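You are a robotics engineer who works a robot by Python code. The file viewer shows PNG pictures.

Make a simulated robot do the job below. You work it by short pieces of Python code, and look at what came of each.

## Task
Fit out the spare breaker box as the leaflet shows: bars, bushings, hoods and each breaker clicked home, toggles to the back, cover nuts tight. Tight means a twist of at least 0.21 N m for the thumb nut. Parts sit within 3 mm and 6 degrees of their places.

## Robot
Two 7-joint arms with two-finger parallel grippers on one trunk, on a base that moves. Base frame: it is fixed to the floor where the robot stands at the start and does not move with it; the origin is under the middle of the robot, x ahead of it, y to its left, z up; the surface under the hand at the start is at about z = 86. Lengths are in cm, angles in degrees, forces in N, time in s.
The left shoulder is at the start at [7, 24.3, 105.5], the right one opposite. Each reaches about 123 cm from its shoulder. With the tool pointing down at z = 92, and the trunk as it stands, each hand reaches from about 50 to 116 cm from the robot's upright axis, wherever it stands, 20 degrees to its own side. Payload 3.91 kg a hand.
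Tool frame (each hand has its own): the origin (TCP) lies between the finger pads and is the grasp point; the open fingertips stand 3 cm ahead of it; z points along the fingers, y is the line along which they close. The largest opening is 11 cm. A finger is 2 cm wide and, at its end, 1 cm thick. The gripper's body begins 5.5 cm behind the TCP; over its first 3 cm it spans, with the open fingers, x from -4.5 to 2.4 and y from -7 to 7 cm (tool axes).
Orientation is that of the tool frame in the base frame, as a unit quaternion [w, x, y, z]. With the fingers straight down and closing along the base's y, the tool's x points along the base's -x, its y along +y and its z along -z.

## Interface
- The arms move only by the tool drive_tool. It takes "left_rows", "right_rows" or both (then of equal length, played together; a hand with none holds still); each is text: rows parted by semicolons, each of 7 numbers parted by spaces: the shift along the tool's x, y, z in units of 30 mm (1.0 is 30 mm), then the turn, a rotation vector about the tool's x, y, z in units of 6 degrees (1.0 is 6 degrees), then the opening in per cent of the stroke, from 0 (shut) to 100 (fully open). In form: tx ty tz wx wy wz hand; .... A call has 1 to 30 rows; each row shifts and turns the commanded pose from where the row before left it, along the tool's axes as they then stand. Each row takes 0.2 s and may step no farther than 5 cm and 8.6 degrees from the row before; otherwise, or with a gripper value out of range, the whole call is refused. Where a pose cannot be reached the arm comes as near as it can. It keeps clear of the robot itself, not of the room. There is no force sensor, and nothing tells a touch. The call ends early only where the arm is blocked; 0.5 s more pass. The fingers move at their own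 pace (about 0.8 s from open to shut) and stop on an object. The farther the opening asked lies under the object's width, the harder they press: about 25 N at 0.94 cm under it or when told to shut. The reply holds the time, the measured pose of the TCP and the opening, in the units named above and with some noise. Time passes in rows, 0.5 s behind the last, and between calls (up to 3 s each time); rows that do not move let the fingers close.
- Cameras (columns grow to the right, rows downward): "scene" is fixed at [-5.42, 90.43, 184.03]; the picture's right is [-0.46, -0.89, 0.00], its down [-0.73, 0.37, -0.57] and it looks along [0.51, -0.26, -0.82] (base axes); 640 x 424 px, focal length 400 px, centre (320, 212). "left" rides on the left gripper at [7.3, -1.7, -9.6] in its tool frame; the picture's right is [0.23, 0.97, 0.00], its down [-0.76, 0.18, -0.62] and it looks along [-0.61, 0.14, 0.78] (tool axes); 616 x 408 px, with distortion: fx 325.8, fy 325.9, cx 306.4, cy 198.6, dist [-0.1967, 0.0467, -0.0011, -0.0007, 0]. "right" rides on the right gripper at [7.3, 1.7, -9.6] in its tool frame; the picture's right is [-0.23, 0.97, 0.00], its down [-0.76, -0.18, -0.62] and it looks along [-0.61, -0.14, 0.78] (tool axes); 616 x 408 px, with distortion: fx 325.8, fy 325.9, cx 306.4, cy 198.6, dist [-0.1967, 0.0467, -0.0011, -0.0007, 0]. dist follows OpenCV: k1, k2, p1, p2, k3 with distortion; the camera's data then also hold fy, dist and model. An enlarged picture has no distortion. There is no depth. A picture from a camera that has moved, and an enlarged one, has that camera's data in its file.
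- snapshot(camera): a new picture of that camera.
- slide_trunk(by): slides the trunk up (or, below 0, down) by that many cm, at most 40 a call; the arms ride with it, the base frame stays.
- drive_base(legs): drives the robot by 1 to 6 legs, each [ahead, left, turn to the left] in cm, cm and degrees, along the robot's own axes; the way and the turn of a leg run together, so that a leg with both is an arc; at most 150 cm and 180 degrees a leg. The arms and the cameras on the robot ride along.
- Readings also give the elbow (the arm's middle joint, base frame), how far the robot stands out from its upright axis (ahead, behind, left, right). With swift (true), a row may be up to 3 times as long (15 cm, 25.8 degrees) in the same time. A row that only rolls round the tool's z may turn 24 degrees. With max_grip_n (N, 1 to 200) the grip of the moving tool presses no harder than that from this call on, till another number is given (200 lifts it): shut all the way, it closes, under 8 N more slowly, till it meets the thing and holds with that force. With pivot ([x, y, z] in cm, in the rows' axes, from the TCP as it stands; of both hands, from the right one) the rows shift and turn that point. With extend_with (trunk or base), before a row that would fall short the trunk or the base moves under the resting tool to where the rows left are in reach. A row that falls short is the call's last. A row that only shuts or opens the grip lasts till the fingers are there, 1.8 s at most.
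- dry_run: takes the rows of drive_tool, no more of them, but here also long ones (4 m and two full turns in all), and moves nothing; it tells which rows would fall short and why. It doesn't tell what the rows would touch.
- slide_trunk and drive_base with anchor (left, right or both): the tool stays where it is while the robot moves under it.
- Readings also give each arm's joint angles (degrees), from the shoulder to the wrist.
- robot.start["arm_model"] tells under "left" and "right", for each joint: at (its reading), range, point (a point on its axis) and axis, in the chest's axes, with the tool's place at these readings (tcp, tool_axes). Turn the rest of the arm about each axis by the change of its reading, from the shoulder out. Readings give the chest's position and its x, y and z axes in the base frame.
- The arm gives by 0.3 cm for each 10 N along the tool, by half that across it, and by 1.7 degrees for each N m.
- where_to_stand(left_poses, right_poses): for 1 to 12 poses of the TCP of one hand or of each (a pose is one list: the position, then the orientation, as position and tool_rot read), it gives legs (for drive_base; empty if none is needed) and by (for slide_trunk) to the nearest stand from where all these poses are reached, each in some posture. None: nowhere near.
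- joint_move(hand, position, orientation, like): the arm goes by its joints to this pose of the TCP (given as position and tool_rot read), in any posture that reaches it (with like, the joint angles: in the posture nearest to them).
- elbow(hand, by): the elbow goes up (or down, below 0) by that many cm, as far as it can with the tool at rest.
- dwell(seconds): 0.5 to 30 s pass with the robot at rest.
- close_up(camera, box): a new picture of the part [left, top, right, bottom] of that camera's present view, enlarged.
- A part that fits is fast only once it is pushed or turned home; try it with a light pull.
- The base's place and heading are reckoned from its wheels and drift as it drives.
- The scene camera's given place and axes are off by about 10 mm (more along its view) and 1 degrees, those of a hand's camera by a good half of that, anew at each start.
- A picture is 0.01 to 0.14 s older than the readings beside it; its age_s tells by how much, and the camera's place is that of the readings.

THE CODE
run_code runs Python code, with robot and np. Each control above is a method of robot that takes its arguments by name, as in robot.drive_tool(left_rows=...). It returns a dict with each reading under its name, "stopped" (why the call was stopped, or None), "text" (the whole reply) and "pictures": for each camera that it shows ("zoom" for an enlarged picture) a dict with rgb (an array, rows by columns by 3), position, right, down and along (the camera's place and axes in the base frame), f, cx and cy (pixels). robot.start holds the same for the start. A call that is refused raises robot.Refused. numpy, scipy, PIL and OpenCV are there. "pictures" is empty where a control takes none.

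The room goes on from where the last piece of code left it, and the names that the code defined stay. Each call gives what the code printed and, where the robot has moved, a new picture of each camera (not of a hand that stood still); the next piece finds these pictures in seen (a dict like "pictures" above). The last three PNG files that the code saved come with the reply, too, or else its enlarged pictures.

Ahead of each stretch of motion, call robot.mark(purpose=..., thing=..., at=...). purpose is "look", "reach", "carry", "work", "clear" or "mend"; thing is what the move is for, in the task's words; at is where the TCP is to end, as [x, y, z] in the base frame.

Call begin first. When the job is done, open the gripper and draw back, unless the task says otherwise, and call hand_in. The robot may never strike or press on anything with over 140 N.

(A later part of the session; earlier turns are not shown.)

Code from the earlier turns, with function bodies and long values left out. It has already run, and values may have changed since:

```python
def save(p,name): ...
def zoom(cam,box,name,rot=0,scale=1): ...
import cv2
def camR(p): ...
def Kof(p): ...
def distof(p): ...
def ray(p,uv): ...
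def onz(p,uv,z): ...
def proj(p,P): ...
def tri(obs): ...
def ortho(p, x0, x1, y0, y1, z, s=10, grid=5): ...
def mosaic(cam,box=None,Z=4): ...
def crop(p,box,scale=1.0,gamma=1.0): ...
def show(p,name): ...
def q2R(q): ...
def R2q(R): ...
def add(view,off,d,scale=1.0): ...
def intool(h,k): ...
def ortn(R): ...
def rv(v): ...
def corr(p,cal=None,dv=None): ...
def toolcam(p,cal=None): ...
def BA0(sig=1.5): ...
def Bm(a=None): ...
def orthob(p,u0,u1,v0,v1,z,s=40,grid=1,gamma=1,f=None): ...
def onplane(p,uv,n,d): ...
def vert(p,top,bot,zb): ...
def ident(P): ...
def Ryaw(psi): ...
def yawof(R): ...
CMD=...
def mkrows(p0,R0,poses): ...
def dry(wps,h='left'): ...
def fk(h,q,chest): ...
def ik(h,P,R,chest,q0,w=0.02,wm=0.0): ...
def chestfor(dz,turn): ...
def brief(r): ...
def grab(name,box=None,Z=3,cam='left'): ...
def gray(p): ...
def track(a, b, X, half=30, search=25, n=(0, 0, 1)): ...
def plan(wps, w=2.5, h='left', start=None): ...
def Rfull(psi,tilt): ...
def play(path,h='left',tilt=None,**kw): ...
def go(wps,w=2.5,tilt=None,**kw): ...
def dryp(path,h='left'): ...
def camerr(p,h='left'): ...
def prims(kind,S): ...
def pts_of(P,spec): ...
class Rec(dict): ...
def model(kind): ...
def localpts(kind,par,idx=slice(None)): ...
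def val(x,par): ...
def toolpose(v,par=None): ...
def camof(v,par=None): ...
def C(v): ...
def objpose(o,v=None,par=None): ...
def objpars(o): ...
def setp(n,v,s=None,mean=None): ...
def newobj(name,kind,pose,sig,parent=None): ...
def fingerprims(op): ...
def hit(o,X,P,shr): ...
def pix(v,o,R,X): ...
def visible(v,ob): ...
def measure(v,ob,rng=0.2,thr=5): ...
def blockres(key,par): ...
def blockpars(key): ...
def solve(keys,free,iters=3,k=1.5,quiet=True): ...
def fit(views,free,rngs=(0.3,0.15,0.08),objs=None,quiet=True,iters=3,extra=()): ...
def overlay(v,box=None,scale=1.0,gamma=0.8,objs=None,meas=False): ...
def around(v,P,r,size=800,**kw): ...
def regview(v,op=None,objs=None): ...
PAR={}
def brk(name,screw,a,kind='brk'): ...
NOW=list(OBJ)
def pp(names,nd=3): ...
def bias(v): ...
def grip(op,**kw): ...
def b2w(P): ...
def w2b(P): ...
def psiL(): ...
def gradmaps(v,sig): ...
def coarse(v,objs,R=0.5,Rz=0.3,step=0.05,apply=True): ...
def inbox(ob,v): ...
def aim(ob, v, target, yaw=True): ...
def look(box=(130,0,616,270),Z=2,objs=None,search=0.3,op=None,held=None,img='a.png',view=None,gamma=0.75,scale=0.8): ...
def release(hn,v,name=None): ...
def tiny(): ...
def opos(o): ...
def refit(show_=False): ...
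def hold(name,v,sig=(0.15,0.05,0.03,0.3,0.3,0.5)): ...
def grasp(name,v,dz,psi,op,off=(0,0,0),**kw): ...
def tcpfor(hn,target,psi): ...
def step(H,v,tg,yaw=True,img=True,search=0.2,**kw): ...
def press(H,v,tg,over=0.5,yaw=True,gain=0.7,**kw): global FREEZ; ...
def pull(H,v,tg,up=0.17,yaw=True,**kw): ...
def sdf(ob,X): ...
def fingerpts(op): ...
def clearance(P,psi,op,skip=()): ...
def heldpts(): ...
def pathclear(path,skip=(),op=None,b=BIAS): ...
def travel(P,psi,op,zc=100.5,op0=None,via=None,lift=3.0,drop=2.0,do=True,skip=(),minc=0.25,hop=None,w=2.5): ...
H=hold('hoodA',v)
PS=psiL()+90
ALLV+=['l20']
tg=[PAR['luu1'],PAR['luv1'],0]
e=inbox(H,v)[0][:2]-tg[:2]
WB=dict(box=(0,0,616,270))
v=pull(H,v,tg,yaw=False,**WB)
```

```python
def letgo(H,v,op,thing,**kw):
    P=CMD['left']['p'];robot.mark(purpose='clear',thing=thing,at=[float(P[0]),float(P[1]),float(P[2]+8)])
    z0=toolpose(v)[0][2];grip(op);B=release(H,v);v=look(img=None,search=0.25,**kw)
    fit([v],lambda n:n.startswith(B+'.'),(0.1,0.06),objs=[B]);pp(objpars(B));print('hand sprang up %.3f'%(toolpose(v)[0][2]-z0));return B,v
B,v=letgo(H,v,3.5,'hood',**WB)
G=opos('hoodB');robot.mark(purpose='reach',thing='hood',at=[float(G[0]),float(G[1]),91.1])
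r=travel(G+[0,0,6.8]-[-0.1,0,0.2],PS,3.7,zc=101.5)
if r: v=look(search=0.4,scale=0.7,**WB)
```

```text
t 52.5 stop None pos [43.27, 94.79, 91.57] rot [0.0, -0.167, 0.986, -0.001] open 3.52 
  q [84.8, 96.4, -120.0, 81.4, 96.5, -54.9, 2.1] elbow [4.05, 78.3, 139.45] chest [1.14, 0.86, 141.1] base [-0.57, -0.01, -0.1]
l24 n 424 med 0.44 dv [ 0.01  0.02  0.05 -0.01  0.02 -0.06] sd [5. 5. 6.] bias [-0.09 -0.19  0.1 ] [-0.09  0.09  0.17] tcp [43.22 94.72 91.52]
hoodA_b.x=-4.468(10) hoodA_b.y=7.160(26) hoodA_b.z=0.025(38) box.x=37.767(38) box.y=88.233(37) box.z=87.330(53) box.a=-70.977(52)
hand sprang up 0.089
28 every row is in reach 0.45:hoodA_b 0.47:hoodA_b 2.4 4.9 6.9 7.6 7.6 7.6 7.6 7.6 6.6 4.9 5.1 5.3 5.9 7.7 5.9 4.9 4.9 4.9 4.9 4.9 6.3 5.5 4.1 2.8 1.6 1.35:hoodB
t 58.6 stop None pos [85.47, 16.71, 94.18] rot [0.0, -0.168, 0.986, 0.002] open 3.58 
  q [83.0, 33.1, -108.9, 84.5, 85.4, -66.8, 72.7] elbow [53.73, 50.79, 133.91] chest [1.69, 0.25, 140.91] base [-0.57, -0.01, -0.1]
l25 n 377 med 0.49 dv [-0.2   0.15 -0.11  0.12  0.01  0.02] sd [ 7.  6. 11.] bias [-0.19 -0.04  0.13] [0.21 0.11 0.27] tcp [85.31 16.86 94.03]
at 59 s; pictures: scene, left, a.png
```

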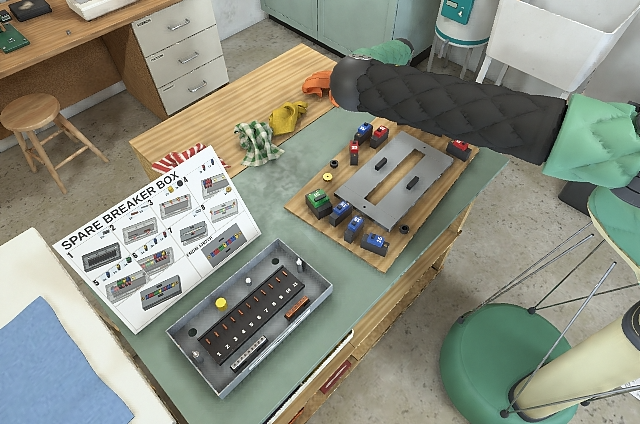

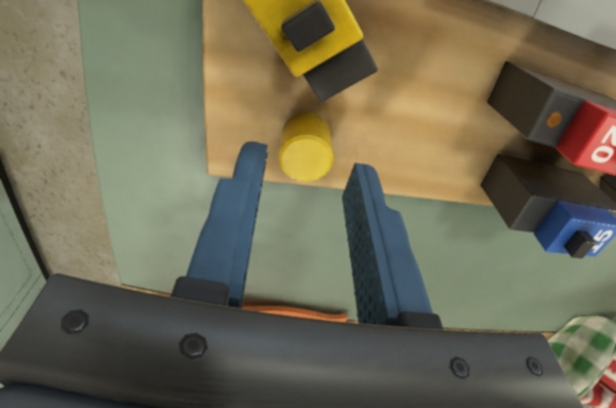

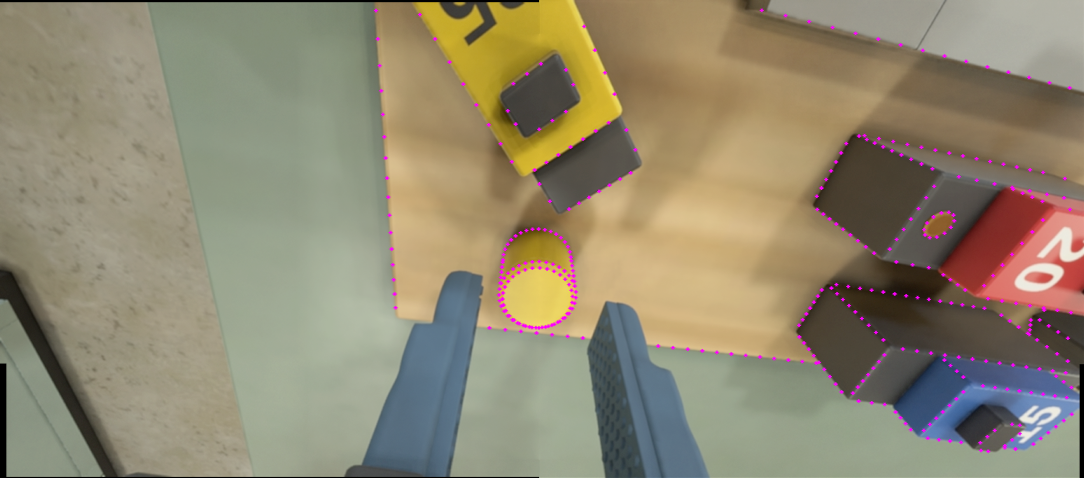

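```python
ALLV+=['l24','l25'];refit()
r=grasp('hoodB',v,3.9,PS,3.7)
v=look(objs=[o for o in NOW if o!='hoodB'],img=None,search=0.2,**WB)
H=hold('hoodB',v)
tg=[PAR['luu2'],PAR['luv2'],0];P=tcpfor(H,[tg[0],tg[1],2.9],PS)
robot.mark(purpose='carry',thing='hood',at=[float(x) for x in P-[0,0,2.9]])
if 2.3<r['left_opening']<2.8:
    r=travel(P-[-0.18,-0.06,0.15],PS,0,zc=101.5,drop=3,hop=2.6)
    v=look(held=H,search=0.5,scale=0.6,**WB);aim(H,v,tg,False)
```

```text
n 17297 med 0.29 npar 286
t 59.6 stop None pos [85.48, 16.8, 91.01] rot [-0.003, -0.164, 0.986, 0.0] open 3.58 
  q [80.8, 32.3, -108.8, 82.5, 84.4, -65.4, 71.5] elbow [53.74, 50.22, 132.57] chest [1.71, 0.26, 140.9] base [-0.57, -0.01, -0.1]
t 60.4 stop None pos [85.46, 16.73, 91.16] rot [-0.002, -0.164, 0.986, -0.001] open 2.49 
  q [80.7, 32.3, -108.7, 82.4, 84.5, -65.5, 71.4] elbow [53.74, 50.22, 132.57] chest [1.69, 0.26, 140.9] base [-0.57, -0.01, -0.1]
l26 n 180 med 0.55 dv [ 0.01  0.14  0.02  0.11 -0.07  0.02] sd [ 6.  8. 12.] bias [-0.1  -0.07  0.18] [-0.03  0.25  0.05] tcp [85.5  16.87 91.17]
grasp offset [ 0.02  0.01 -3.94] ry 0.24
hoodB_h26.x=0.015(24) hoodB_h26.y=0.030(16) hoodB_h26.z=-3.940(27) hoodB_h26.rx=-0.011(268) hoodB_h26.ry=0.247(266)
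27 every row is in reach 2.2 2.2 2.2 3.6 5.9 5.6 4.1 4.0 4.1 4.0 4.5 6.2 7.3 5.1 4.2 4.0 4.6 7.1 6.8 6.8 6.8 6.4 4.8 2.8 1.7 1.30:box 1.02:box
t 66.1 stop None pos [46.01, 86.23, 94.12] rot [-0.001, -0.167, 0.986, 0.003] open 2.49 
  q [87.5, 98.1, -118.0, 93.1, 87.9, -59.2, 14.9] elbow [2.71, 78.36, 139.41] chest [1.04, 0.8, 140.89] base [-0.57, -0.01, -0.1]
hoodB_h26.x=0.023(20) hoodB_h26.y=0.039(13) hoodB_h26.z=-3.935(25) hoodB_h26.rx=-0.051(260) hoodB_h26.ry=0.190(246)
l27 n 622 med 0.29 dv [ 0.02 -0.02  0.16 -0.09 -0.08  0.06] sd [8. 6. 5.] bias [-0.28 -0.18  0.25] [0.27 0.07 0.25] tcp [45.91 86.23 94.19]
part in box [4.56 7.02 3.01] yaw err 0.00 tilt [0.21 0.33] to go [-0.07  0.14 -3.01]
at 66 s; pictures: scene, left, a.png
```

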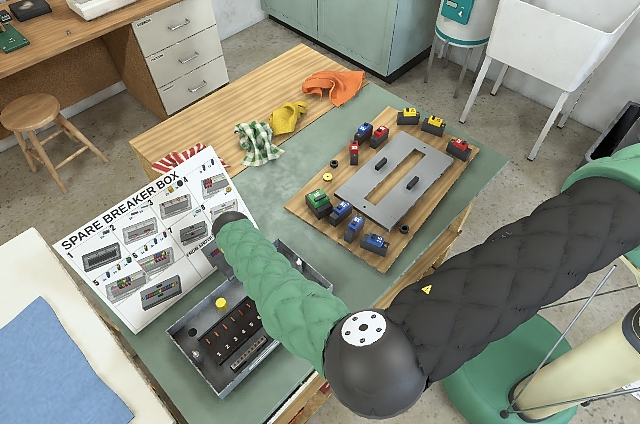

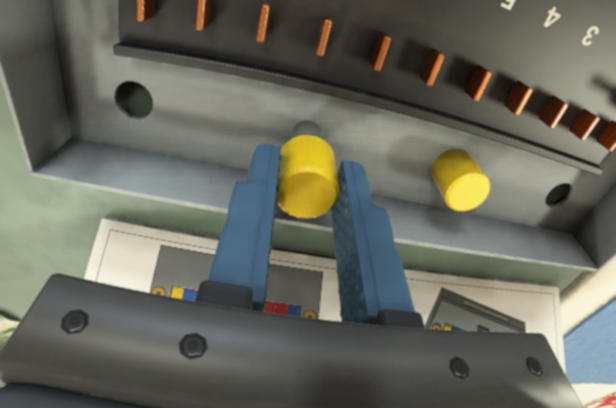

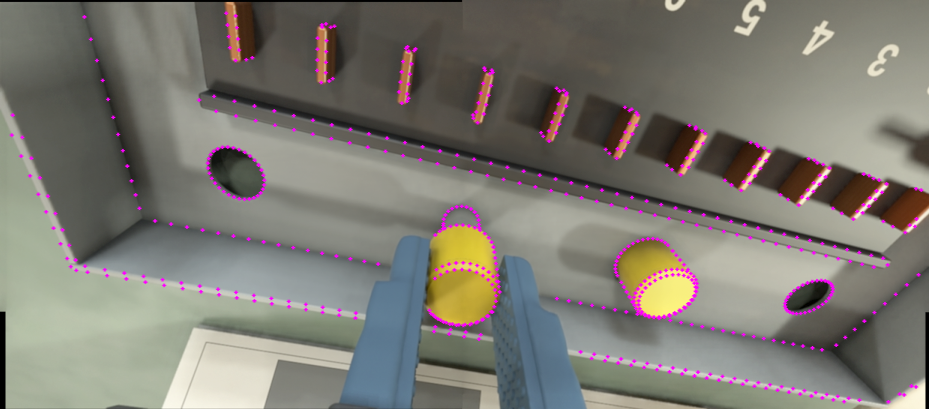

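```python
ALLV+=['l27'];refit()
robot.mark(purpose='work',thing='hood',at=[float(x) for x in tcpfor(H,tg,PS)])
v=press(H,v,tg,0.4,yaw=False,gain=0.75,**WB)
if abs(inbox(H,v)[0][2])<0.14: v=pull(H,v,tg,up=0.2,yaw=False,**WB)
show(around(v,objpose(H,v)[0]+[0,0,1.0],2.6,300,gamma=1),'a.png')
```

```text
n 17919 med 0.29 npar 297
part in box [4.57 7.02 3.02] yaw err 0.00 tilt [0.2  0.33] to go [-0.06  0.11 -3.02]
t 67.8 stop None pos [46.04, 86.39, 91.26] rot [-0.001, -0.167, 0.986, 0.002] open 2.49 
  q [85.3, 95.6, -119.9, 90.6, 89.6, -55.1, 14.4] elbow [4.95, 78.39, 139.19] chest [0.96, 0.55, 140.81] base [-0.57, -0.01, -0.1]
hoodB_h26.x=0.018(23) hoodB_h26.y=0.037(15) hoodB_h26.z=-3.945(33) hoodB_h26.rx=-0.004(268) hoodB_h26.ry=0.153(244)
l28 n 499 med 0.34 dv [-0.23 -0.07  0.03  0.04 -0.05  0.08] sd [5. 5. 6.] bias [-0.26 -0.15  0.67] [0.22 0.05 0.28] tcp [46.03 86.35 91.19]
part in box [4.5  7.17 0.03] yaw err 0.00 tilt [0.18 0.22] to go [-0.01 -0.01 -0.03]
force ~15 N
t 68.6 stop None pos [46.05, 86.39, 91.26] rot [-0.001, -0.167, 0.986, 0.002] open 2.49 
  q [85.2, 95.9, -119.5, 91.0, 89.3, -55.4, 14.6] elbow [4.69, 78.59, 139.4] chest [1.0, 0.91, 140.84] base [-0.57, -0.01, -0.1]
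hoodB_h26.x=0.018(23) hoodB_h26.y=0.038(15) hoodB_h26.z=-3.947(33) hoodB_h26.rx=-0.009(267) hoodB_h26.ry=0.135(244)
l29 n 498 med 0.35 dv [-0.22 -0.07  0.03  0.02 -0.03  0.06] sd [5. 5. 6.] bias [-0.25 -0.15  0.04] [0.18 0.09 0.23] tcp [46.03 86.35 91.2 ]
part in box [4.5  7.17 0.03] yaw err 0.00 tilt [0.11 0.2 ] to go [-0.01 -0.01 -0.03]
hand rose 0.002 of 0.20
at 69 s; pictures: scene, left, a.png
```

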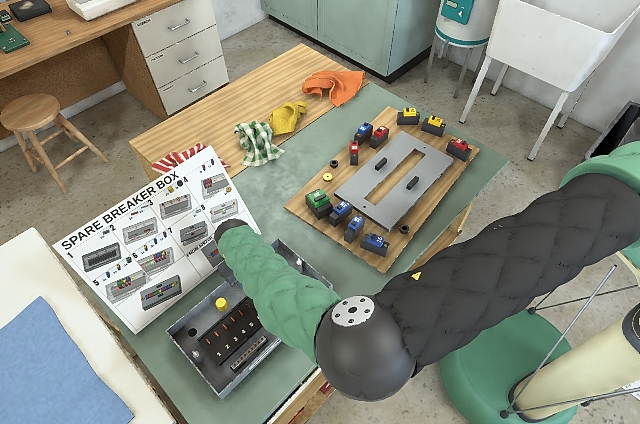

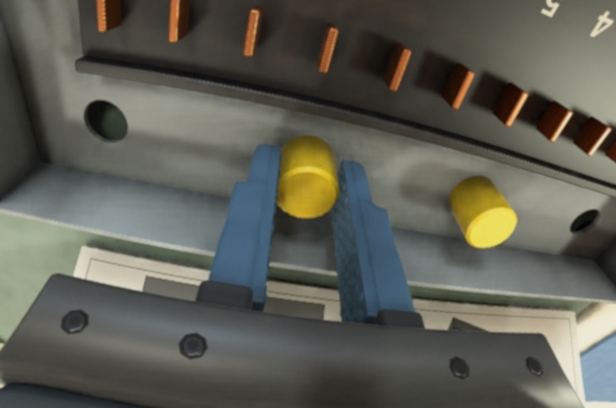

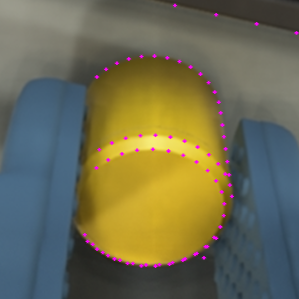

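```python
B,v=letgo(H,v,3.7,'hood',**WB)
G=opos('bushA');robot.mark(purpose='reach',thing='bushing',at=[float(G[0]),float(G[1]),91.15])
r=travel(G+[0,0,6.3]-[-0.12,-0.05,0.15],PS,3.7,zc=101)
if r: v=look(search=0.4,scale=0.6,**WB)
```

```text
t 69.7 stop None pos [46.16, 86.22, 91.27] rot [-0.001, -0.168, 0.986, 0.001] open 3.69 
  q [85.2, 95.9, -119.4, 91.1, 89.4, -55.5, 14.7] elbow [4.55, 78.35, 139.49] chest [1.02, 0.91, 140.86] base [-0.57, -0.01, -0.1]
l30 n 523 med 0.33 dv [-0.04 -0.03  0.08  0.1  -0.   -0.03] sd [5. 5. 6.] bias [-0.11 -0.22  0.13] [0.15 0.11 0.27] tcp [46.17 86.28 91.29]
hoodB_b.x=4.494(10) hoodB_b.y=7.181(26) hoodB_b.z=0.009(37) box.x=37.771(34) box.y=88.236(32) box.z=87.220(48) box.a=-70.954(44)
hand sprang up 0.093
19 every row is in reach 0.51:hoodB_b 0.53:hoodB_b 2.2 4.6 6.5 7.2 7.2 7.2 6.5 4.8 5.1 5.4 6.1 7.8 5.4 3.2 2.7 1.8 1.5
t 74.1 stop None pos [72.83, 45.88, 93.7] rot [-0.001, -0.168, 0.986, 0.001] open 3.69 
  q [85.9, 62.0, -114.5, 98.9, 82.5, -62.5, 58.6] elbow [35.08, 70.22, 136.87] chest [1.44, 0.58, 140.44] base [-0.57, -0.01, -0.1]
l31 n 373 med 0.50 dv [-0.06  0.08 -0.03  0.07 -0.05  0.03] sd [7. 6. 7.] bias [-0.2  -0.05  0.27] [0.18 0.13 0.24] tcp [72.9  46.03 93.63]
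at 74 s; pictures: scene, left, a.png
```

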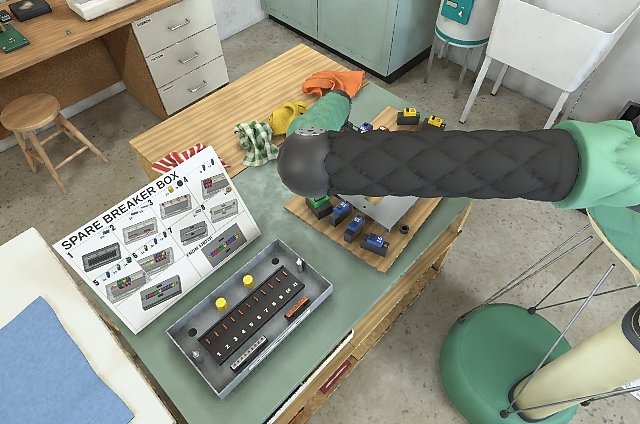

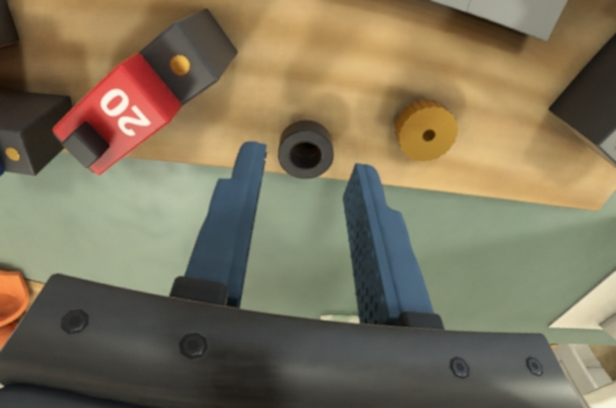

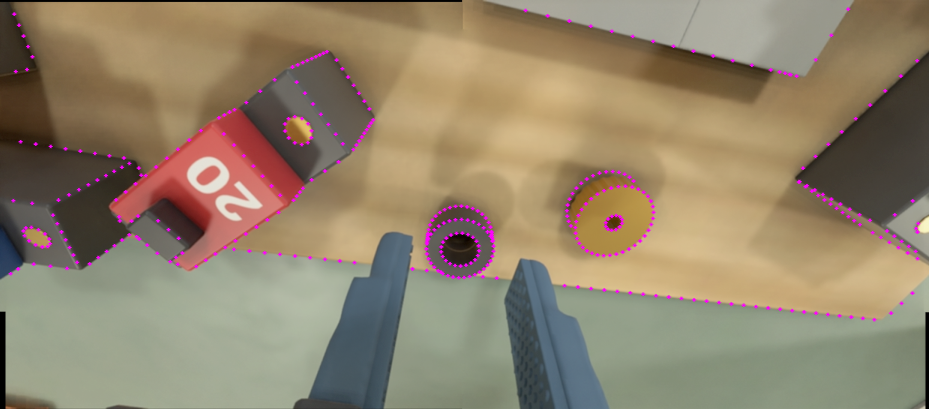

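```python
ALLV+=['l30','l31'];refit();pp(['us','uh','ur','uri','nh','nr','nri'])
r=grasp('bushA',v,3.97,PS,3.7)
v=look(objs=[o for o in NOW if o!='bushA'],img=None,search=0.2,**WB)
H=hold('bushA',v)
tg=[PAR['hou2'],PAR['hov2'],-PAR['us']];P=tcpfor(H,[tg[0],tg[1],0.7],PS)
robot.mark(purpose='carry',thing='bushing',at=[float(x) for x in tcpfor(H,tg,PS)])
if 2.3<r['left_opening']<2.8:
    r=travel(P-[-0.2,-0.1,0.18],PS,0,zc=101,drop=4,hop=2.6)
    v=look(held=H,search=0.5,scale=0.6,**WB);aim(H,v,tg,False)
    show(around(v,objpose(H,v)[0]+[0,0,1.0],2.6,400,gamma=0.6),'b.png')
```

```text
n 18815 med 0.3 npar 312
us=0.741(20) uh=1.901(13) ur=1.328(4) uri=0.754(6) nh=1.484(14) nr=1.480(5) nri=0.318(6)
t 75.4 stop None pos [72.91, 46.14, 91.29] rot [-0.001, -0.164, 0.987, 0.001] open 3.69 
  q [83.8, 61.0, -114.4, 97.2, 81.9, -60.7, 57.8] elbow [35.74, 70.06, 135.6] chest [1.44, 0.58, 140.44] base [-0.57, -0.01, -0.1]
t 76.2 stop None pos [73.03, 46.08, 91.07] rot [-0.002, -0.164, 0.987, 0.0] open 2.59 
  q [83.7, 61.0, -114.3, 97.1, 82.1, -60.8, 57.7] elbow [35.74, 70.06, 135.6] chest [1.45, 0.58, 140.44] base [-0.57, -0.01, -0.1]
l32 n 219 med 0.49 dv [-0.12  0.06  0.02  0.03 -0.02  0.09] sd [7. 6. 9.] bias [-0.14  0.05  0.2 ] [-0.02  0.19 -0.04] tcp [73.04 46.15 91.12]
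grasp offset [ 0.07  0.1  -3.9 ] ry 0.19
bushA_h28.x=0.053(22) bushA_h28.y=0.010(14) bushA_h28.z=-3.902(27) bushA_h28.rx=0.041(290) bushA_h28.ry=0.135(287)
18 every row is in reach 2.0 2.1 3.2 4.5 7.4 6.4 5.3 4.5 4.5 5.5 7.3 6.8 5.5 3.3 1.7 1.6 1.6 1.5
t 80.2 stop None pos [49.01, 77.35, 91.72] rot [-0.001, -0.167, 0.986, 0.0] open 2.59 
  q [83.6, 94.2, -116.5, 99.9, 83.7, -57.3, 26.9] elbow [6.04, 78.39, 138.66] chest [1.14, 0.72, 140.34] base [-0.57, -0.01, -0.1]
bushA_h28.x=0.050(22) bushA_h28.y=0.009(15) bushA_h28.z=-3.901(28) bushA_h28.rx=0.023(293) bushA_h28.ry=0.182(294)
l33 n 485 med 0.35 dv [-0.14  0.02  0.07  0.11  0.05  0.03] sd [6. 6. 6.] bias [-0.3  -0.13  0.17] [0.02 0.07 0.26] tcp [49.05 77.38 91.81]
part in box [13.94  7.06  0.7 ] yaw err 0.00 tilt [0.12 0.02] to go [ 0.01  0.1  -1.44]
at 80 s; pictures: scene, left, a.png, b.png
```

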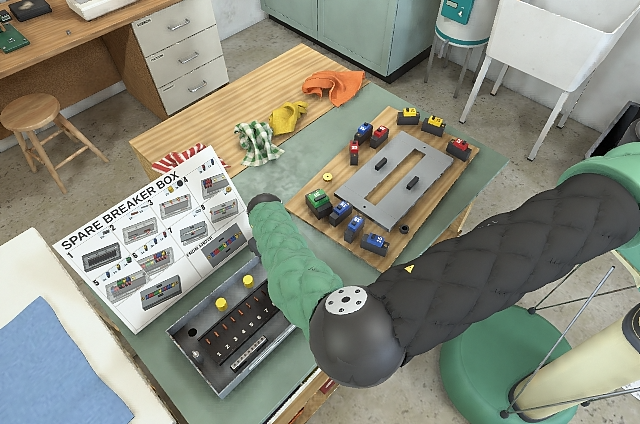

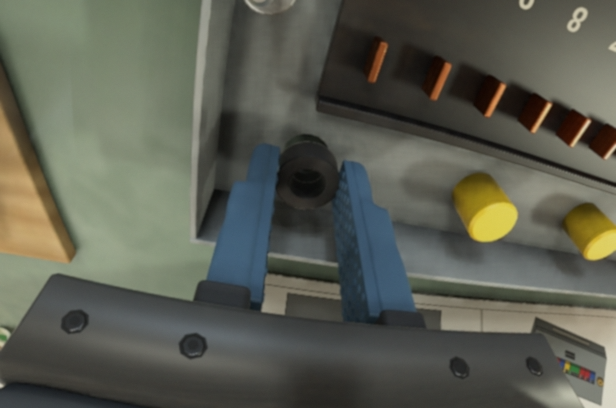

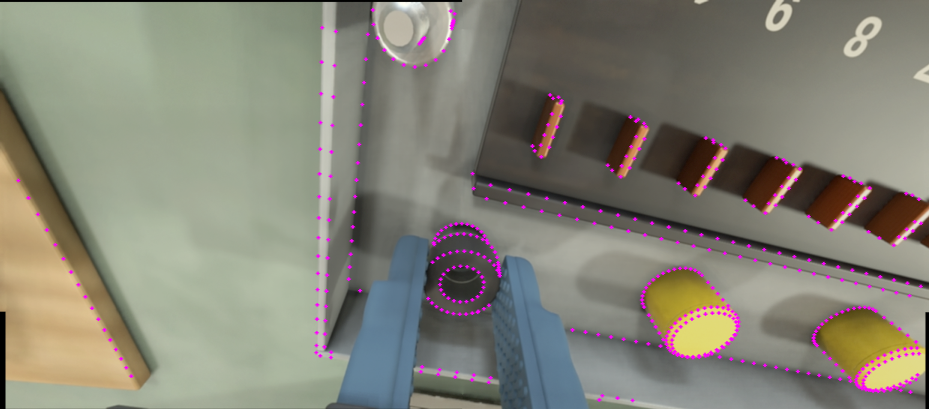

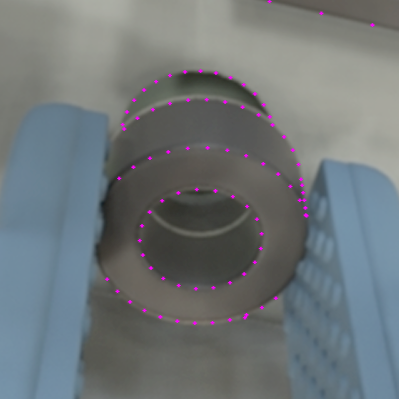

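```python
def step(H,v,tg,z,yaw=True,gain=0.75,search=0.2,**kw):
    Pn,_,_=inbox(H,v);t=np.array([tg[0],tg[1],z],float);t[:2]=Pn[:2]+gain*(t[:2]-Pn[:2])
    P,ps=aim(H,v,t,yaw);c=CMD['left'];ps=c['psi']+0.5*(ps-c['psi']);go([(P,ps,0,0.8,1)],w=1)
    v=look(held=H,img=None,search=search,**kw);aim(H,v,tg,yaw);tiny();return v
ALLV+=['l33'];refit();tg=[PAR['hou2'],PAR['hov2'],-PAR['us']]
v=step(H,v,tg,0.15,yaw=False,**WB)
if np.linalg.norm(inbox(H,v)[0][:2]-tg[:2])<0.08:
    robot.mark(purpose='work',thing='bushing',at=[float(x) for x in tcpfor(H,tg,PS)])
    v=press(H,v,tg,0.4,yaw=False,**WB)
    if abs(inbox(H,v)[0][2]-tg[2])<0.12: v=pull(H,v,tg,up=0.22,yaw=False,**WB)
show(around(v,objpose(H,v)[0]+[0,0,1.0],2.6,300,gamma=0.6),'a.png')
```

```text
n 19300 med 0.3 npar 323
part in box [13.94  7.05  0.7 ] yaw err 0.00 tilt [ 0.11 -0.  ] to go [ 0.01  0.08 -0.55]
t 80.8 stop None pos [49.28, 77.34, 91.25] rot [-0.001, -0.167, 0.986, 0.0] open 2.59 
  q [83.3, 93.7, -116.7, 99.6, 83.7, -56.7, 27.0] elbow [6.74, 78.29, 138.71] chest [1.15, 0.72, 140.34] base [-0.57, -0.01, -0.1]
bushA_h28.x=0.050(22) bushA_h28.y=0.008(15) bushA_h28.z=-3.901(28) bushA_h28.rx=0.033(292) bushA_h28.ry=0.197(293)
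l34 n 458 med 0.29 dv [ 0.01  0.08 -0.02 -0.1  -0.04  0.04] sd [6. 6. 6.] bias [-0.23 -0.13  0.28] [0.   0.04 0.24] tcp [49.2  77.4  91.37]
part in box [13.98  7.2   0.26] yaw err 0.00 tilt [ 0.16 -0.02] to go [-0.02 -0.04 -1.  ]
part in box [13.98  7.2   0.26] yaw err 0.00 tilt [ 0.16 -0.02] to go [-0.01 -0.03 -1.  ]
t 82.0 stop None pos [49.21, 77.27, 90.42] rot [0.0, -0.167, 0.986, 0.001] open 2.59 
  q [82.3, 92.9, -117.1, 98.6, 84.1, -55.3, 26.8] elbow [7.36, 78.38, 138.53] chest [0.96, 0.6, 140.27] base [-0.57, -0.01, -0.1]
bushA_h28.x=0.065(24) bushA_h28.y=0.012(16) bushA_h28.z=-3.903(39) bushA_h28.rx=0.027(292) bushA_h28.ry=0.202(284)
l35 n 400 med 0.31 dv [ 0.03 -0.03 -0.05 -0.05 -0.05  0.01] sd [6. 6. 7.] bias [-0.2  -0.11  0.72] [-0.07  0.02  0.2 ] tcp [49.19 77.42 90.41]
part in box [13.96  7.19 -0.7 ] yaw err 0.00 tilt [ 0.15 -0.09] to go [-0.01 -0.02 -0.04]
force ~15 N
t 82.8 stop None pos [49.22, 77.28, 90.42] rot [-0.001, -0.167, 0.986, 0.001] open 2.59 
  q [82.3, 93.1, -116.8, 99.0, 84.0, -55.6, 26.9] elbow [7.34, 78.71, 138.54] chest [1.25, 0.81, 140.34] base [-0.57, -0.01, -0.1]
bushA_h28.x=0.065(24) bushA_h28.y=0.012(16) bushA_h28.z=-3.901(39) bushA_h28.rx=0.028(292) bushA_h28.ry=0.199(285)
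l36 n 404 med 0.31 dv [ 0.04 -0.04 -0.04 -0.04 -0.07 -0.01] sd [6. 6. 7.] bias [-0.2  -0.11  0.06] [-0.12  0.12  0.18] tcp [49.2  77.42 90.41]
part in box [13.96  7.18 -0.7 ] yaw err 0.00 tilt [ 0.05 -0.1 ] to go [-0.   -0.02 -0.04]
hand rose -0.001 of 0.22
at 83 s; pictures: scene, left, a.png
```

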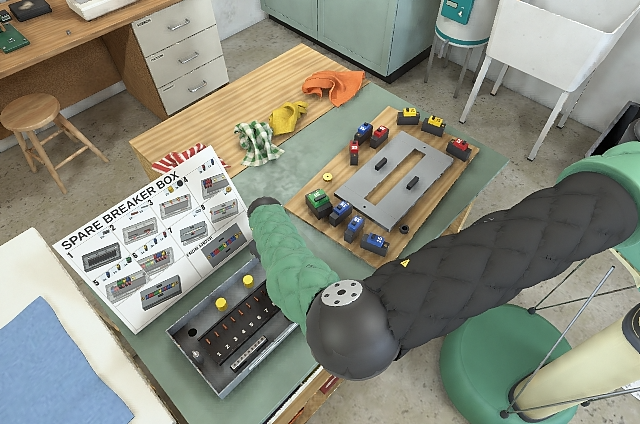

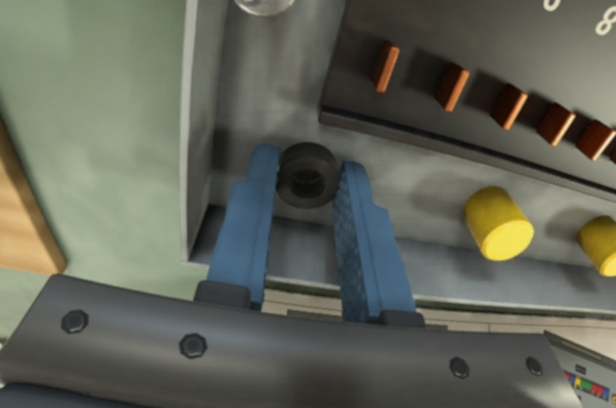

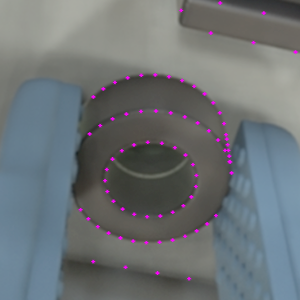

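```python
B,v=letgo(H,v,3.7,'bushing',**WB)
G=opos('bushB');print([(ps,)+clearance(G+[0,0,3.95],ps,3.7,['bushB']) for ps in(185,199,210)])
robot.mark(purpose='reach',thing='bushing',at=[float(G[0]),float(G[1]),91.15])
r=travel(G+[0,0,6.3]-[-0.05,-0.05,0.15],PS,3.7,zc=101)
if r: v=look(search=0.4,scale=0.6,**WB)
```

```text
t 83.7 stop None pos [49.18, 77.28, 90.53] rot [-0.001, -0.167, 0.986, 0.001] open 3.69 
  q [82.4, 93.1, -116.8, 99.0, 84.0, -55.7, 26.9] elbow [7.34, 78.71, 138.54] chest [1.23, 0.78, 140.36] base [-0.57, -0.01, -0.1]
l37 n 421 med 0.36 dv [ 0.01  0.15  0.07 -0.04 -0.08  0.  ] sd [5. 5. 6.] bias [-0.17 -0.2   0.17] [-0.13  0.14  0.2 ] tcp [49.23 77.33 90.53]
bushA_b.x=13.973(12) bushA_b.y=7.151(31) bushA_b.z=-0.650(47) box.x=37.786(31) box.y=88.238(30) box.z=87.208(50) box.a=-70.964(43)
hand sprang up 0.118
[(185, np.float64(1.33), 'cover'), (199, np.float64(2.0), 'cover'), (210, np.float64(1.73), 'cover')]
17 every row is in reach 0.49:bushA_b 0.63:bushA_b 1.28:box 3.7 5.7 4.7 5.2 5.7 4.5 4.5 4.5 4.8 5.8 5.2 2.9 1.8 1.5
t 87.6 stop None pos [41.04, 39.71, 93.53] rot [-0.001, -0.167, 0.986, 0.001] open 3.69 
  q [81.2, 81.5, -122.7, 136.6, 56.1, -64.0, 82.8] elbow [17.39, 77.33, 136.8] chest [1.15, 0.68, 140.38] base [-0.57, -0.01, -0.1]
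l38 n 282 med 0.55 dv [ 0.12 -0.05  0.12  0.06  0.06 -0.07] sd [ 8. 11. 11.] bias [ 0.   -0.27  0.18] [-0.03  0.22  0.14] tcp [41.05 39.81 93.54]
at 88 s; pictures: scene, left, a.png
```

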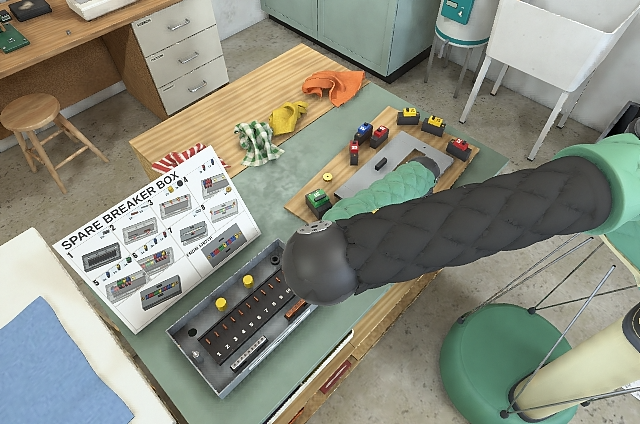

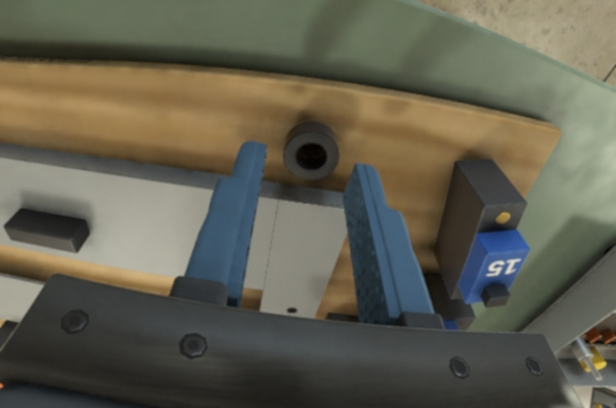

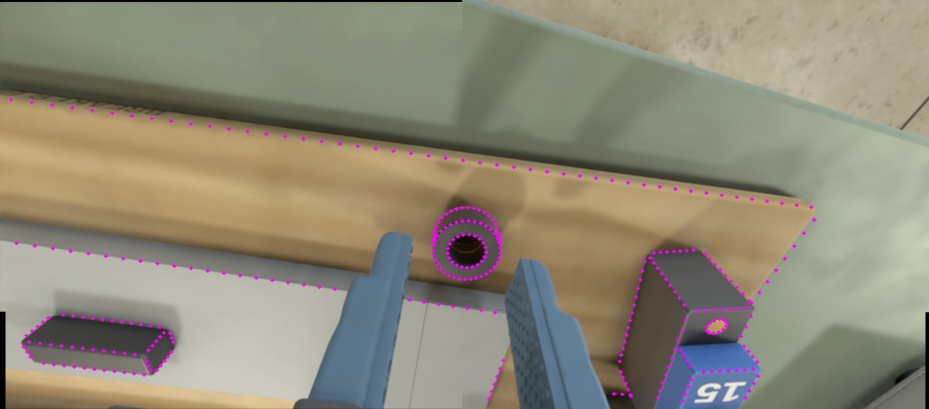

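```python
def grasp(name,v,dz,psi,op,off=(0,0,0),**kw):
    b,br=bias(v);b=0.7*b+0.3*np.array([-0.1,-0.07,0.17]);P=opos(name)+[0,0,dz]+np.array(off)-b;c=CMD['left'];ps=psi-br[2]*0.5;h=c['p'][2]-P[2]
    go([(P+[0,0,h*0.55],ps,op,1.6),(P,ps,op,1.3)],w=1.5)
    return grip(0,**kw)
ALLV+=['l37','l38'];refit()
r=grasp('bushB',v,3.97,PS,3.7)
v=look(objs=[o for o in NOW if o!='bushB'],img=None,search=0.2,**WB)
H=hold('bushB',v)
tg=[PAR['hou1'],PAR['hov1'],-0.71];P=tcpfor(H,[tg[0],tg[1],0.6],PS)
robot.mark(purpose='carry',thing='bushing',at=[float(x) for x in tcpfor(H,tg,PS)])
if 2.3<r['left_opening']<2.8:
    r=travel(P-[-0.23,-0.08,0.18],PS,0,zc=101.5,drop=4,hop=2.6)
    v=look(held=H,search=0.5,scale=0.6,**WB);aim(H,v,tg,False)
```

```text
n 20004 med 0.31 npar 338
t 88.7 stop None pos [40.92, 40.01, 91.27] rot [-0.001, -0.167, 0.986, 0.001] open 3.69 
  q [79.0, 80.3, -123.1, 134.8, 54.2, -62.0, 83.6] elbow [18.85, 76.98, 136.03] chest [1.17, 0.71, 140.38] base [-0.57, -0.01, -0.1]
t 89.5 stop None pos [40.99, 40.06, 91.15] rot [-0.002, -0.167, 0.986, 0.0] open 2.53 
  q [79.0, 80.2, -123.1, 134.7, 54.3, -61.9, 83.5] elbow [18.85, 76.98, 136.03] chest [1.16, 0.7, 140.38] base [-0.57, -0.01, -0.1]
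l39 n 128 med 0.56 dv [ 0.09  0.07 -0.05 -0.01  0.01  0.02] sd [11. 28. 18.] bias [-0.01 -0.13  0.08] [-0.17  0.29  0.25] tcp [41.02 40.11 91.08]
grasp offset [ 0.03  0.07 -3.88] ry 0.33
bushB_h30.x=0.006(24) bushB_h30.y=0.015(17) bushB_h30.z=-3.880(28) bushB_h30.rx=0.033(292) bushB_h30.ry=0.334(289)
24 every row is in reach 1.9 2.0 3.6 6.0 6.0 4.9 4.8 5.0 7.0 6.3 4.9 4.7 5.3 8.2 9.3 8.8 8.5 7.2 5.6 3.1 1.7 1.6 1.6 1.49:box
t 94.8 stop None pos [40.02, 103.72, 91.66] rot [-0.001, -0.167, 0.986, 0.002] open 2.53 
  q [86.5, 95.3, -123.0, 69.2, 104.8, -55.9, -11.5] elbow [4.93, 78.52, 138.42] chest [0.98, 0.83, 140.36] base [-0.57, -0.01, -0.1]
bushB_h30.x=-0.000(24) bushB_h30.y=0.023(18) bushB_h30.z=-3.885(29) bushB_h30.rx=-0.009(294) bushB_h30.ry=0.341(296)
l40 n 361 med 0.32 dv [ 0.01 -0.01  0.12 -0.04 -0.02  0.01] sd [5. 6. 9.] bias [-0.2  -0.16  0.17] [0.01 0.19 0.07] tcp [ 40.03 103.69  91.68]
part in box [-13.87   7.15   0.58] yaw err 0.00 tilt [0.16 0.08] to go [-0.09  0.01 -1.29]
at 95 s; pictures: scene, left, a.png
```

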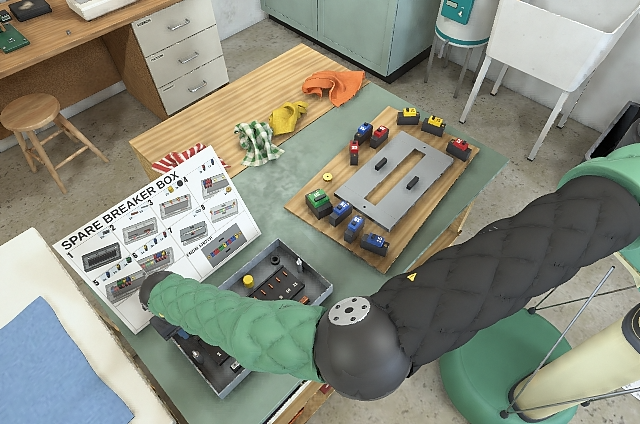

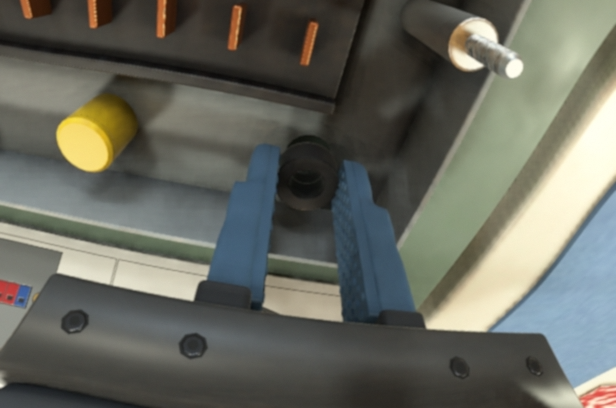

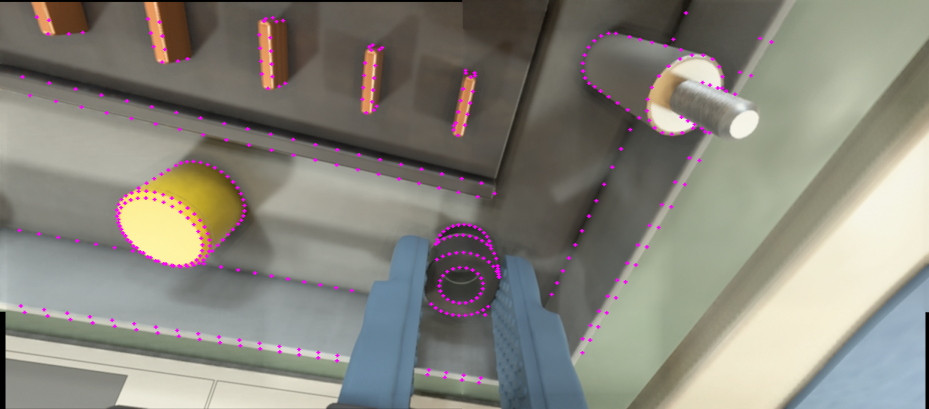

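```python
ALLV+=['l40'];refit();tg=[PAR['hou1'],PAR['hov1'],-0.71]
pc=C(v);d=ray(pc,(744/0.6,124/0.6))[0];o=w2b(pc['position']);d=objpose('box')[1].T@d;t=((np.array([-PAR['pou'],0])-o[:2])@d[:2])/(d[:2]@d[:2]);print('stud top',o+t*d);pp(['pou','poH','por','sdr'])
robot.mark(purpose='work',thing='bushing',at=[float(x) for x in tcpfor(H,tg,PS)])
v=press(H,v,tg,0.4,yaw=False,gain=0.7,**WB)
if abs(inbox(H,v)[0][2]-tg[2])<0.12: v=pull(H,v,tg,up=0.22,yaw=False,**WB)
show(around(v,objpose(H,v)[0]+[0,0,1.0],2.6,300,gamma=0.6),'a.png')
```

```text
n 20365 med 0.31 npar 349
stud top [-16.56   0.     7.07]
pou=16.564(13) poH=5.038(16) por=0.692(3) sdr=0.298(7)
part in box [-13.87   7.15   0.58] yaw err 0.00 tilt [0.17 0.08] to go [-0.06  0.   -1.29]
t 96.1 stop None pos [40.02, 103.77, 90.37] rot [0.0, -0.165, 0.986, 0.001] open 2.53 
  q [85.2, 93.9, -124.4, 67.7, 107.5, -53.9, -12.8] elbow [6.37, 78.33, 138.21] chest [0.84, 0.59, 140.4] base [-0.57, -0.01, -0.1]
bushB_h30.x=0.000(26) bushB_h30.y=0.022(19) bushB_h30.z=-3.897(45) bushB_h30.rx=-0.000(294) bushB_h30.ry=0.311(290)
l41 n 332 med 0.42 dv [ 0.   -0.09  0.04 -0.07  0.   -0.07] sd [5. 5. 9.] bias [-0.2  -0.12  0.61] [0.04 0.06 0.05] tcp [ 40.02 103.78  90.42]
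part in box [-13.95   7.18  -0.68] yaw err 0.00 tilt [0.26 0.06] to go [ 0.   -0.02 -0.03]
force ~15 N
t 96.8 stop None pos [40.03, 103.78, 90.37] rot [-0.001, -0.165, 0.986, 0.0] open 2.53 
  q [85.3, 94.4, -123.8, 68.4, 106.5, -54.3, -12.2] elbow [5.86, 78.57, 138.29] chest [1.0, 0.93, 140.34] base [-0.57, -0.01, -0.1]
bushB_h30.x=-0.002(26) bushB_h30.y=0.023(19) bushB_h30.z=-3.900(44) bushB_h30.rx=0.001(294) bushB_h30.ry=0.295(289)
l42 n 335 med 0.40 dv [ 0.   -0.09  0.05 -0.07 -0.03 -0.1 ] sd [ 5.  5. 10.] bias [-0.2  -0.12 -0.05] [-0.    0.14  0.01] tcp [ 40.02 103.79  90.43]
part in box [-13.95   7.18  -0.68] yaw err 0.00 tilt [0.16 0.04] to go [ 0.   -0.02 -0.03]
hand rose 0.002 of 0.22
at 97 s; pictures: scene, left, a.png
```

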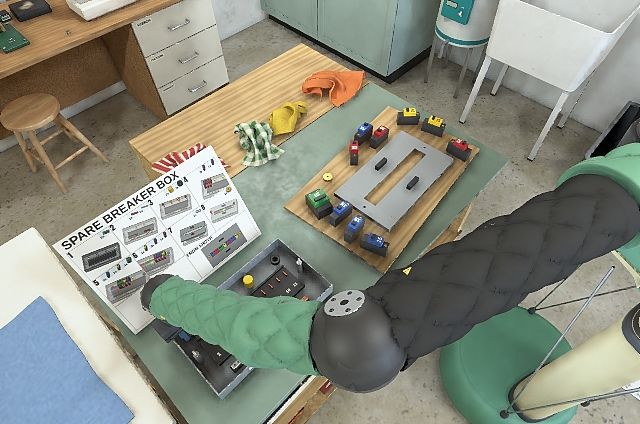

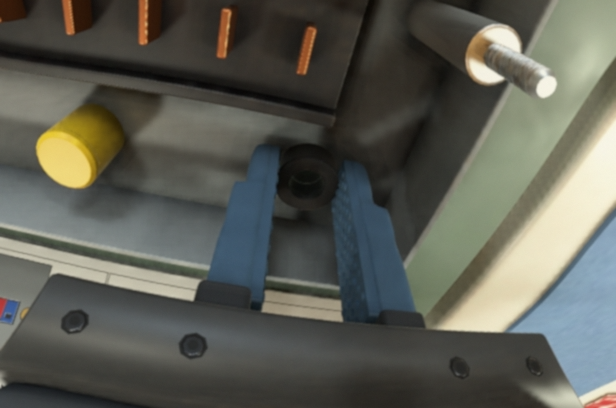

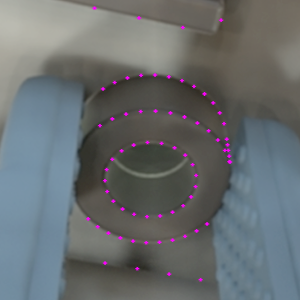

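```python
setp('sdH',7.07,0.01)
def sweep(va,vb,u,vv,zs):
    out=[]
    for z in zs:
        A,Bq=[cv2.cvtColor(orthob(C(k),u-0.8,u+0.8,vv-1,vv+1,z,s=30,grid=0),cv2.COLOR_RGB2GRAY).astype(np.float32) for k in(va,vb)]
        out.append(np.corrcoef(A.ravel(),Bq.ravel())[0,1])
    return zs[int(np.argmax(out))].round(2),round(max(out),2)
zs=np.arange(0.2,1.2,0.02)
print([sweep('l5','s2',(i-6)*2.53,-2.3,zs) for i in(7,8,9)],[sweep('l14','s2',(i-6)*2.53,-2.3,zs) for i in(1,2,3)])
B,v=letgo(H,v,3.7,'bushing',**WB)
def tobrk(n,psi,thing,**kw):
    G=opos(n);robot.mark(purpose='reach',thing=thing,at=[float(G[0]),float(G[1]),float(G[2]+7.4)])
    r=travel(G+[0,0,9.4]-[-0.1,-0.07,0.17],psi,5.4,zc=101.5,**kw)
    if r: return look(search=0.4,scale=0.6,**WB)
v=tobrk('b1',PAR['b1.a']+180,'blue 15 breaker')
```

```text
[(np.float64(0.84), np.float64(0.98)), (np.float64(0.94), np.float64(0.98)), (np.float64(0.82), np.float64(0.98))] [(np.float64(0.8), np.float64(0.98)), (np.float64(0.82), np.float64(0.97)), (np.float64(0.82), np.float64(0.97))]
t 98.4 stop None pos [39.99, 103.81, 90.63] rot [-0.001, -0.165, 0.986, 0.001] open 3.66 
  q [85.3, 94.6, -123.5, 68.5, 106.2, -54.5, -12.1] elbow [5.43, 78.6, 138.39] chest [1.03, 0.89, 140.22] base [-0.57, -0.01, -0.1]
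l43 n 356 med 0.42 dv [-0.01 -0.07 -0.03 -0.06 -0.03 -0.1 ] sd [4. 5. 9.] bias [-0.2  -0.23  0.14] [0.03 0.15 0.01] tcp [ 40.01 103.69  90.62]
bushB_b.x=-13.947(13) bushB_b.y=7.162(39) bushB_b.z=-0.668(60) box.x=37.782(29) box.y=88.235(28) box.z=87.208(49) box.a=-70.974(40)
hand sprang up 0.195
19 every row is in reach 0.47:bushB_b 0.75:bushB_b 1.46:box 4.4 6.9 8.0 8.2 8.3 8.4 6.2 6.0 5.8 6.4 5.6 4.7 4.0 2.0 1.27:b1 1.01:b1
t 103.4 stop None pos [53.55, 53.85, 96.39] rot [0.001, -0.16, 0.987, -0.001] open 5.38 
  q [77.0, 85.1, -106.0, 118.9, 73.4, -65.3, 56.1] elbow [14.65, 77.66, 137.55] chest [1.23, 0.69, 140.59] base [-0.57, -0.01, -0.1]
l44 n 549 med 0.50 dv [-0.05  0.08 -0.02  0.    0.03  0.08] sd [6. 5. 7.] bias [-0.24 -0.26  0.05] [0.09 0.07 0.06] tcp [53.6  53.88 96.47]
at 103 s; pictures: scene, left, a.png
```

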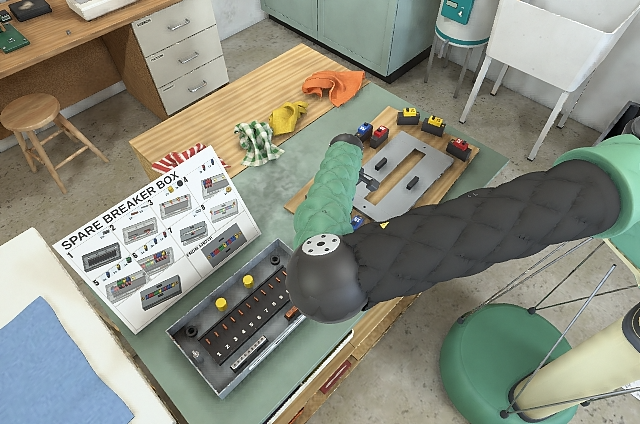

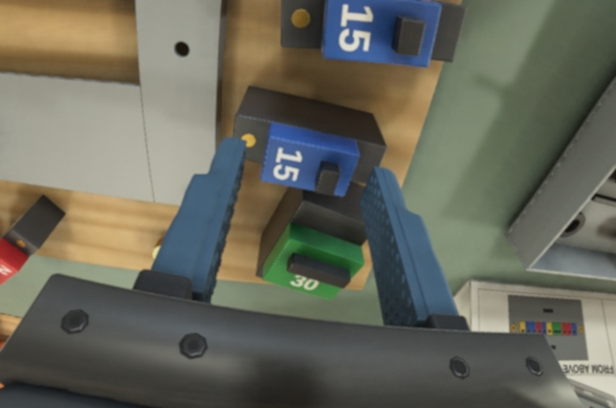

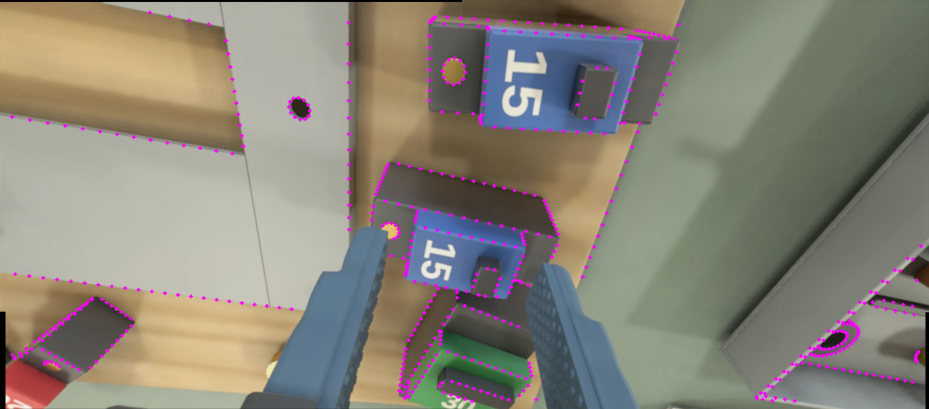

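```python
setp('rH',0.82,0.01)
ALLV+=['l43','l44'];refit()
def slot(i): return [(i-6)*PAR['pitch'],0.,0.82]
def pickbrk(n,v,psi):
    r=grasp(n,v,7.4,psi,5.4)
    v=look(objs=[o for o in NOW if o!=n],img=None,search=0.2,**WB)
    H=hold(n,v);assert 3.9<r['left_opening']<4.3;return H,v
def carrybrk(H,i,ps,thing,du=0.,z=2.55,b=(-0.22,-0.12,0.15),**kw):
    tg=slot(i);P=tcpfor(H,[tg[0]+du,0,z],ps)
    robot.mark(purpose='carry',thing=thing,at=[float(x) for x in tcpfor(H,tg,ps)])
    k=dict(zc=103.5,lift=4,drop=4.5,hop=4.15,minc=0.15);k.update(kw)
    r=travel(P-np.array(b),ps,0,**k)
    if r:
        v=look(held=H,search=0.5,scale=0.7,**WB);aim(H,v,tg);return v
H,v=pickbrk('b1',v,PAR['b1.a']+180)
v=carrybrk(H,1,psiL(),'blue 15 breaker')
```

```text
n 21270 med 0.31 npar 364
t 104.5 stop None pos [53.66, 54.14, 94.55] rot [0.001, -0.16, 0.987, -0.001] open 5.38 
  q [75.5, 84.3, -106.5, 117.6, 72.5, -63.4, 56.1] elbow [15.09, 77.74, 137.37] chest [1.25, 0.69, 140.59] base [-0.57, -0.01, -0.1]
t 105.5 stop None pos [53.76, 54.09, 94.59] rot [0.001, -0.159, 0.987, 0.0] open 4.15 
  q [75.5, 84.2, -106.4, 117.6, 72.4, -63.5, 56.2] elbow [15.09, 77.74, 137.37] chest [1.23, 0.69, 140.59] base [-0.57, -0.01, -0.1]
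l45 n 319 med 0.49 dv [ 0.05 -0.09 -0.07  0.12  0.03 -0.13] sd [6. 5. 8.] bias [-0.26 -0.11  0.05] [ 0.2  -0.02  0.08] tcp [53.68 54.15 94.56]
grasp offset [-0.02  0.13 -7.37] ry -0.08
b1_h32.x=-0.054(15) b1_h32.y=0.012(14) b1_h32.z=-7.368(21) b1_h32.rx=-0.026(188) b1_h32.ry=-0.136(188) b1_h32.a=180.001(243)
20 every row is in reach 1.44:cover 1.46:cover 1.7 2.8 4.5 4.9 5.3 3.2 2.0 2.0 5.0 6.6 6.7 6.7 5.0 2.8 2.1 2.1 1.39:box 1.21:box
t 109.8 stop None pos [33.67, 100.39, 97.06] rot [0.001, 0.58, 0.814, 0.0] open 4.15 
  q [85.1, 106.9, -113.6, 82.8, 95.3, -61.5, -96.6] elbow [-5.52, 77.19, 140.35] chest [1.03, 0.91, 140.52] base [-0.57, -0.01, -0.1]
b1_h32.x=-0.035(18) b1_h32.y=0.010(17) b1_h32.z=-7.357(22) b1_h32.rx=-0.096(202) b1_h32.ry=-0.359(200) b1_h32.a=179.828(252)
l46 n 670 med 0.39 dv [-0.01 -0.08 -0.01 -0.03 -0.   -0.09] sd [10.  7.  7.] bias [-0.28 -0.19  0.17] [ 0.01 -0.08 -0.04] tcp [ 33.59 100.21  97.14]
part in box [-12.64  -0.07   2.58] yaw err -0.21 tilt [0.18 0.34] to go [-0.03  0.07 -1.76]
at 110 s; pictures: scene, left, a.png
```

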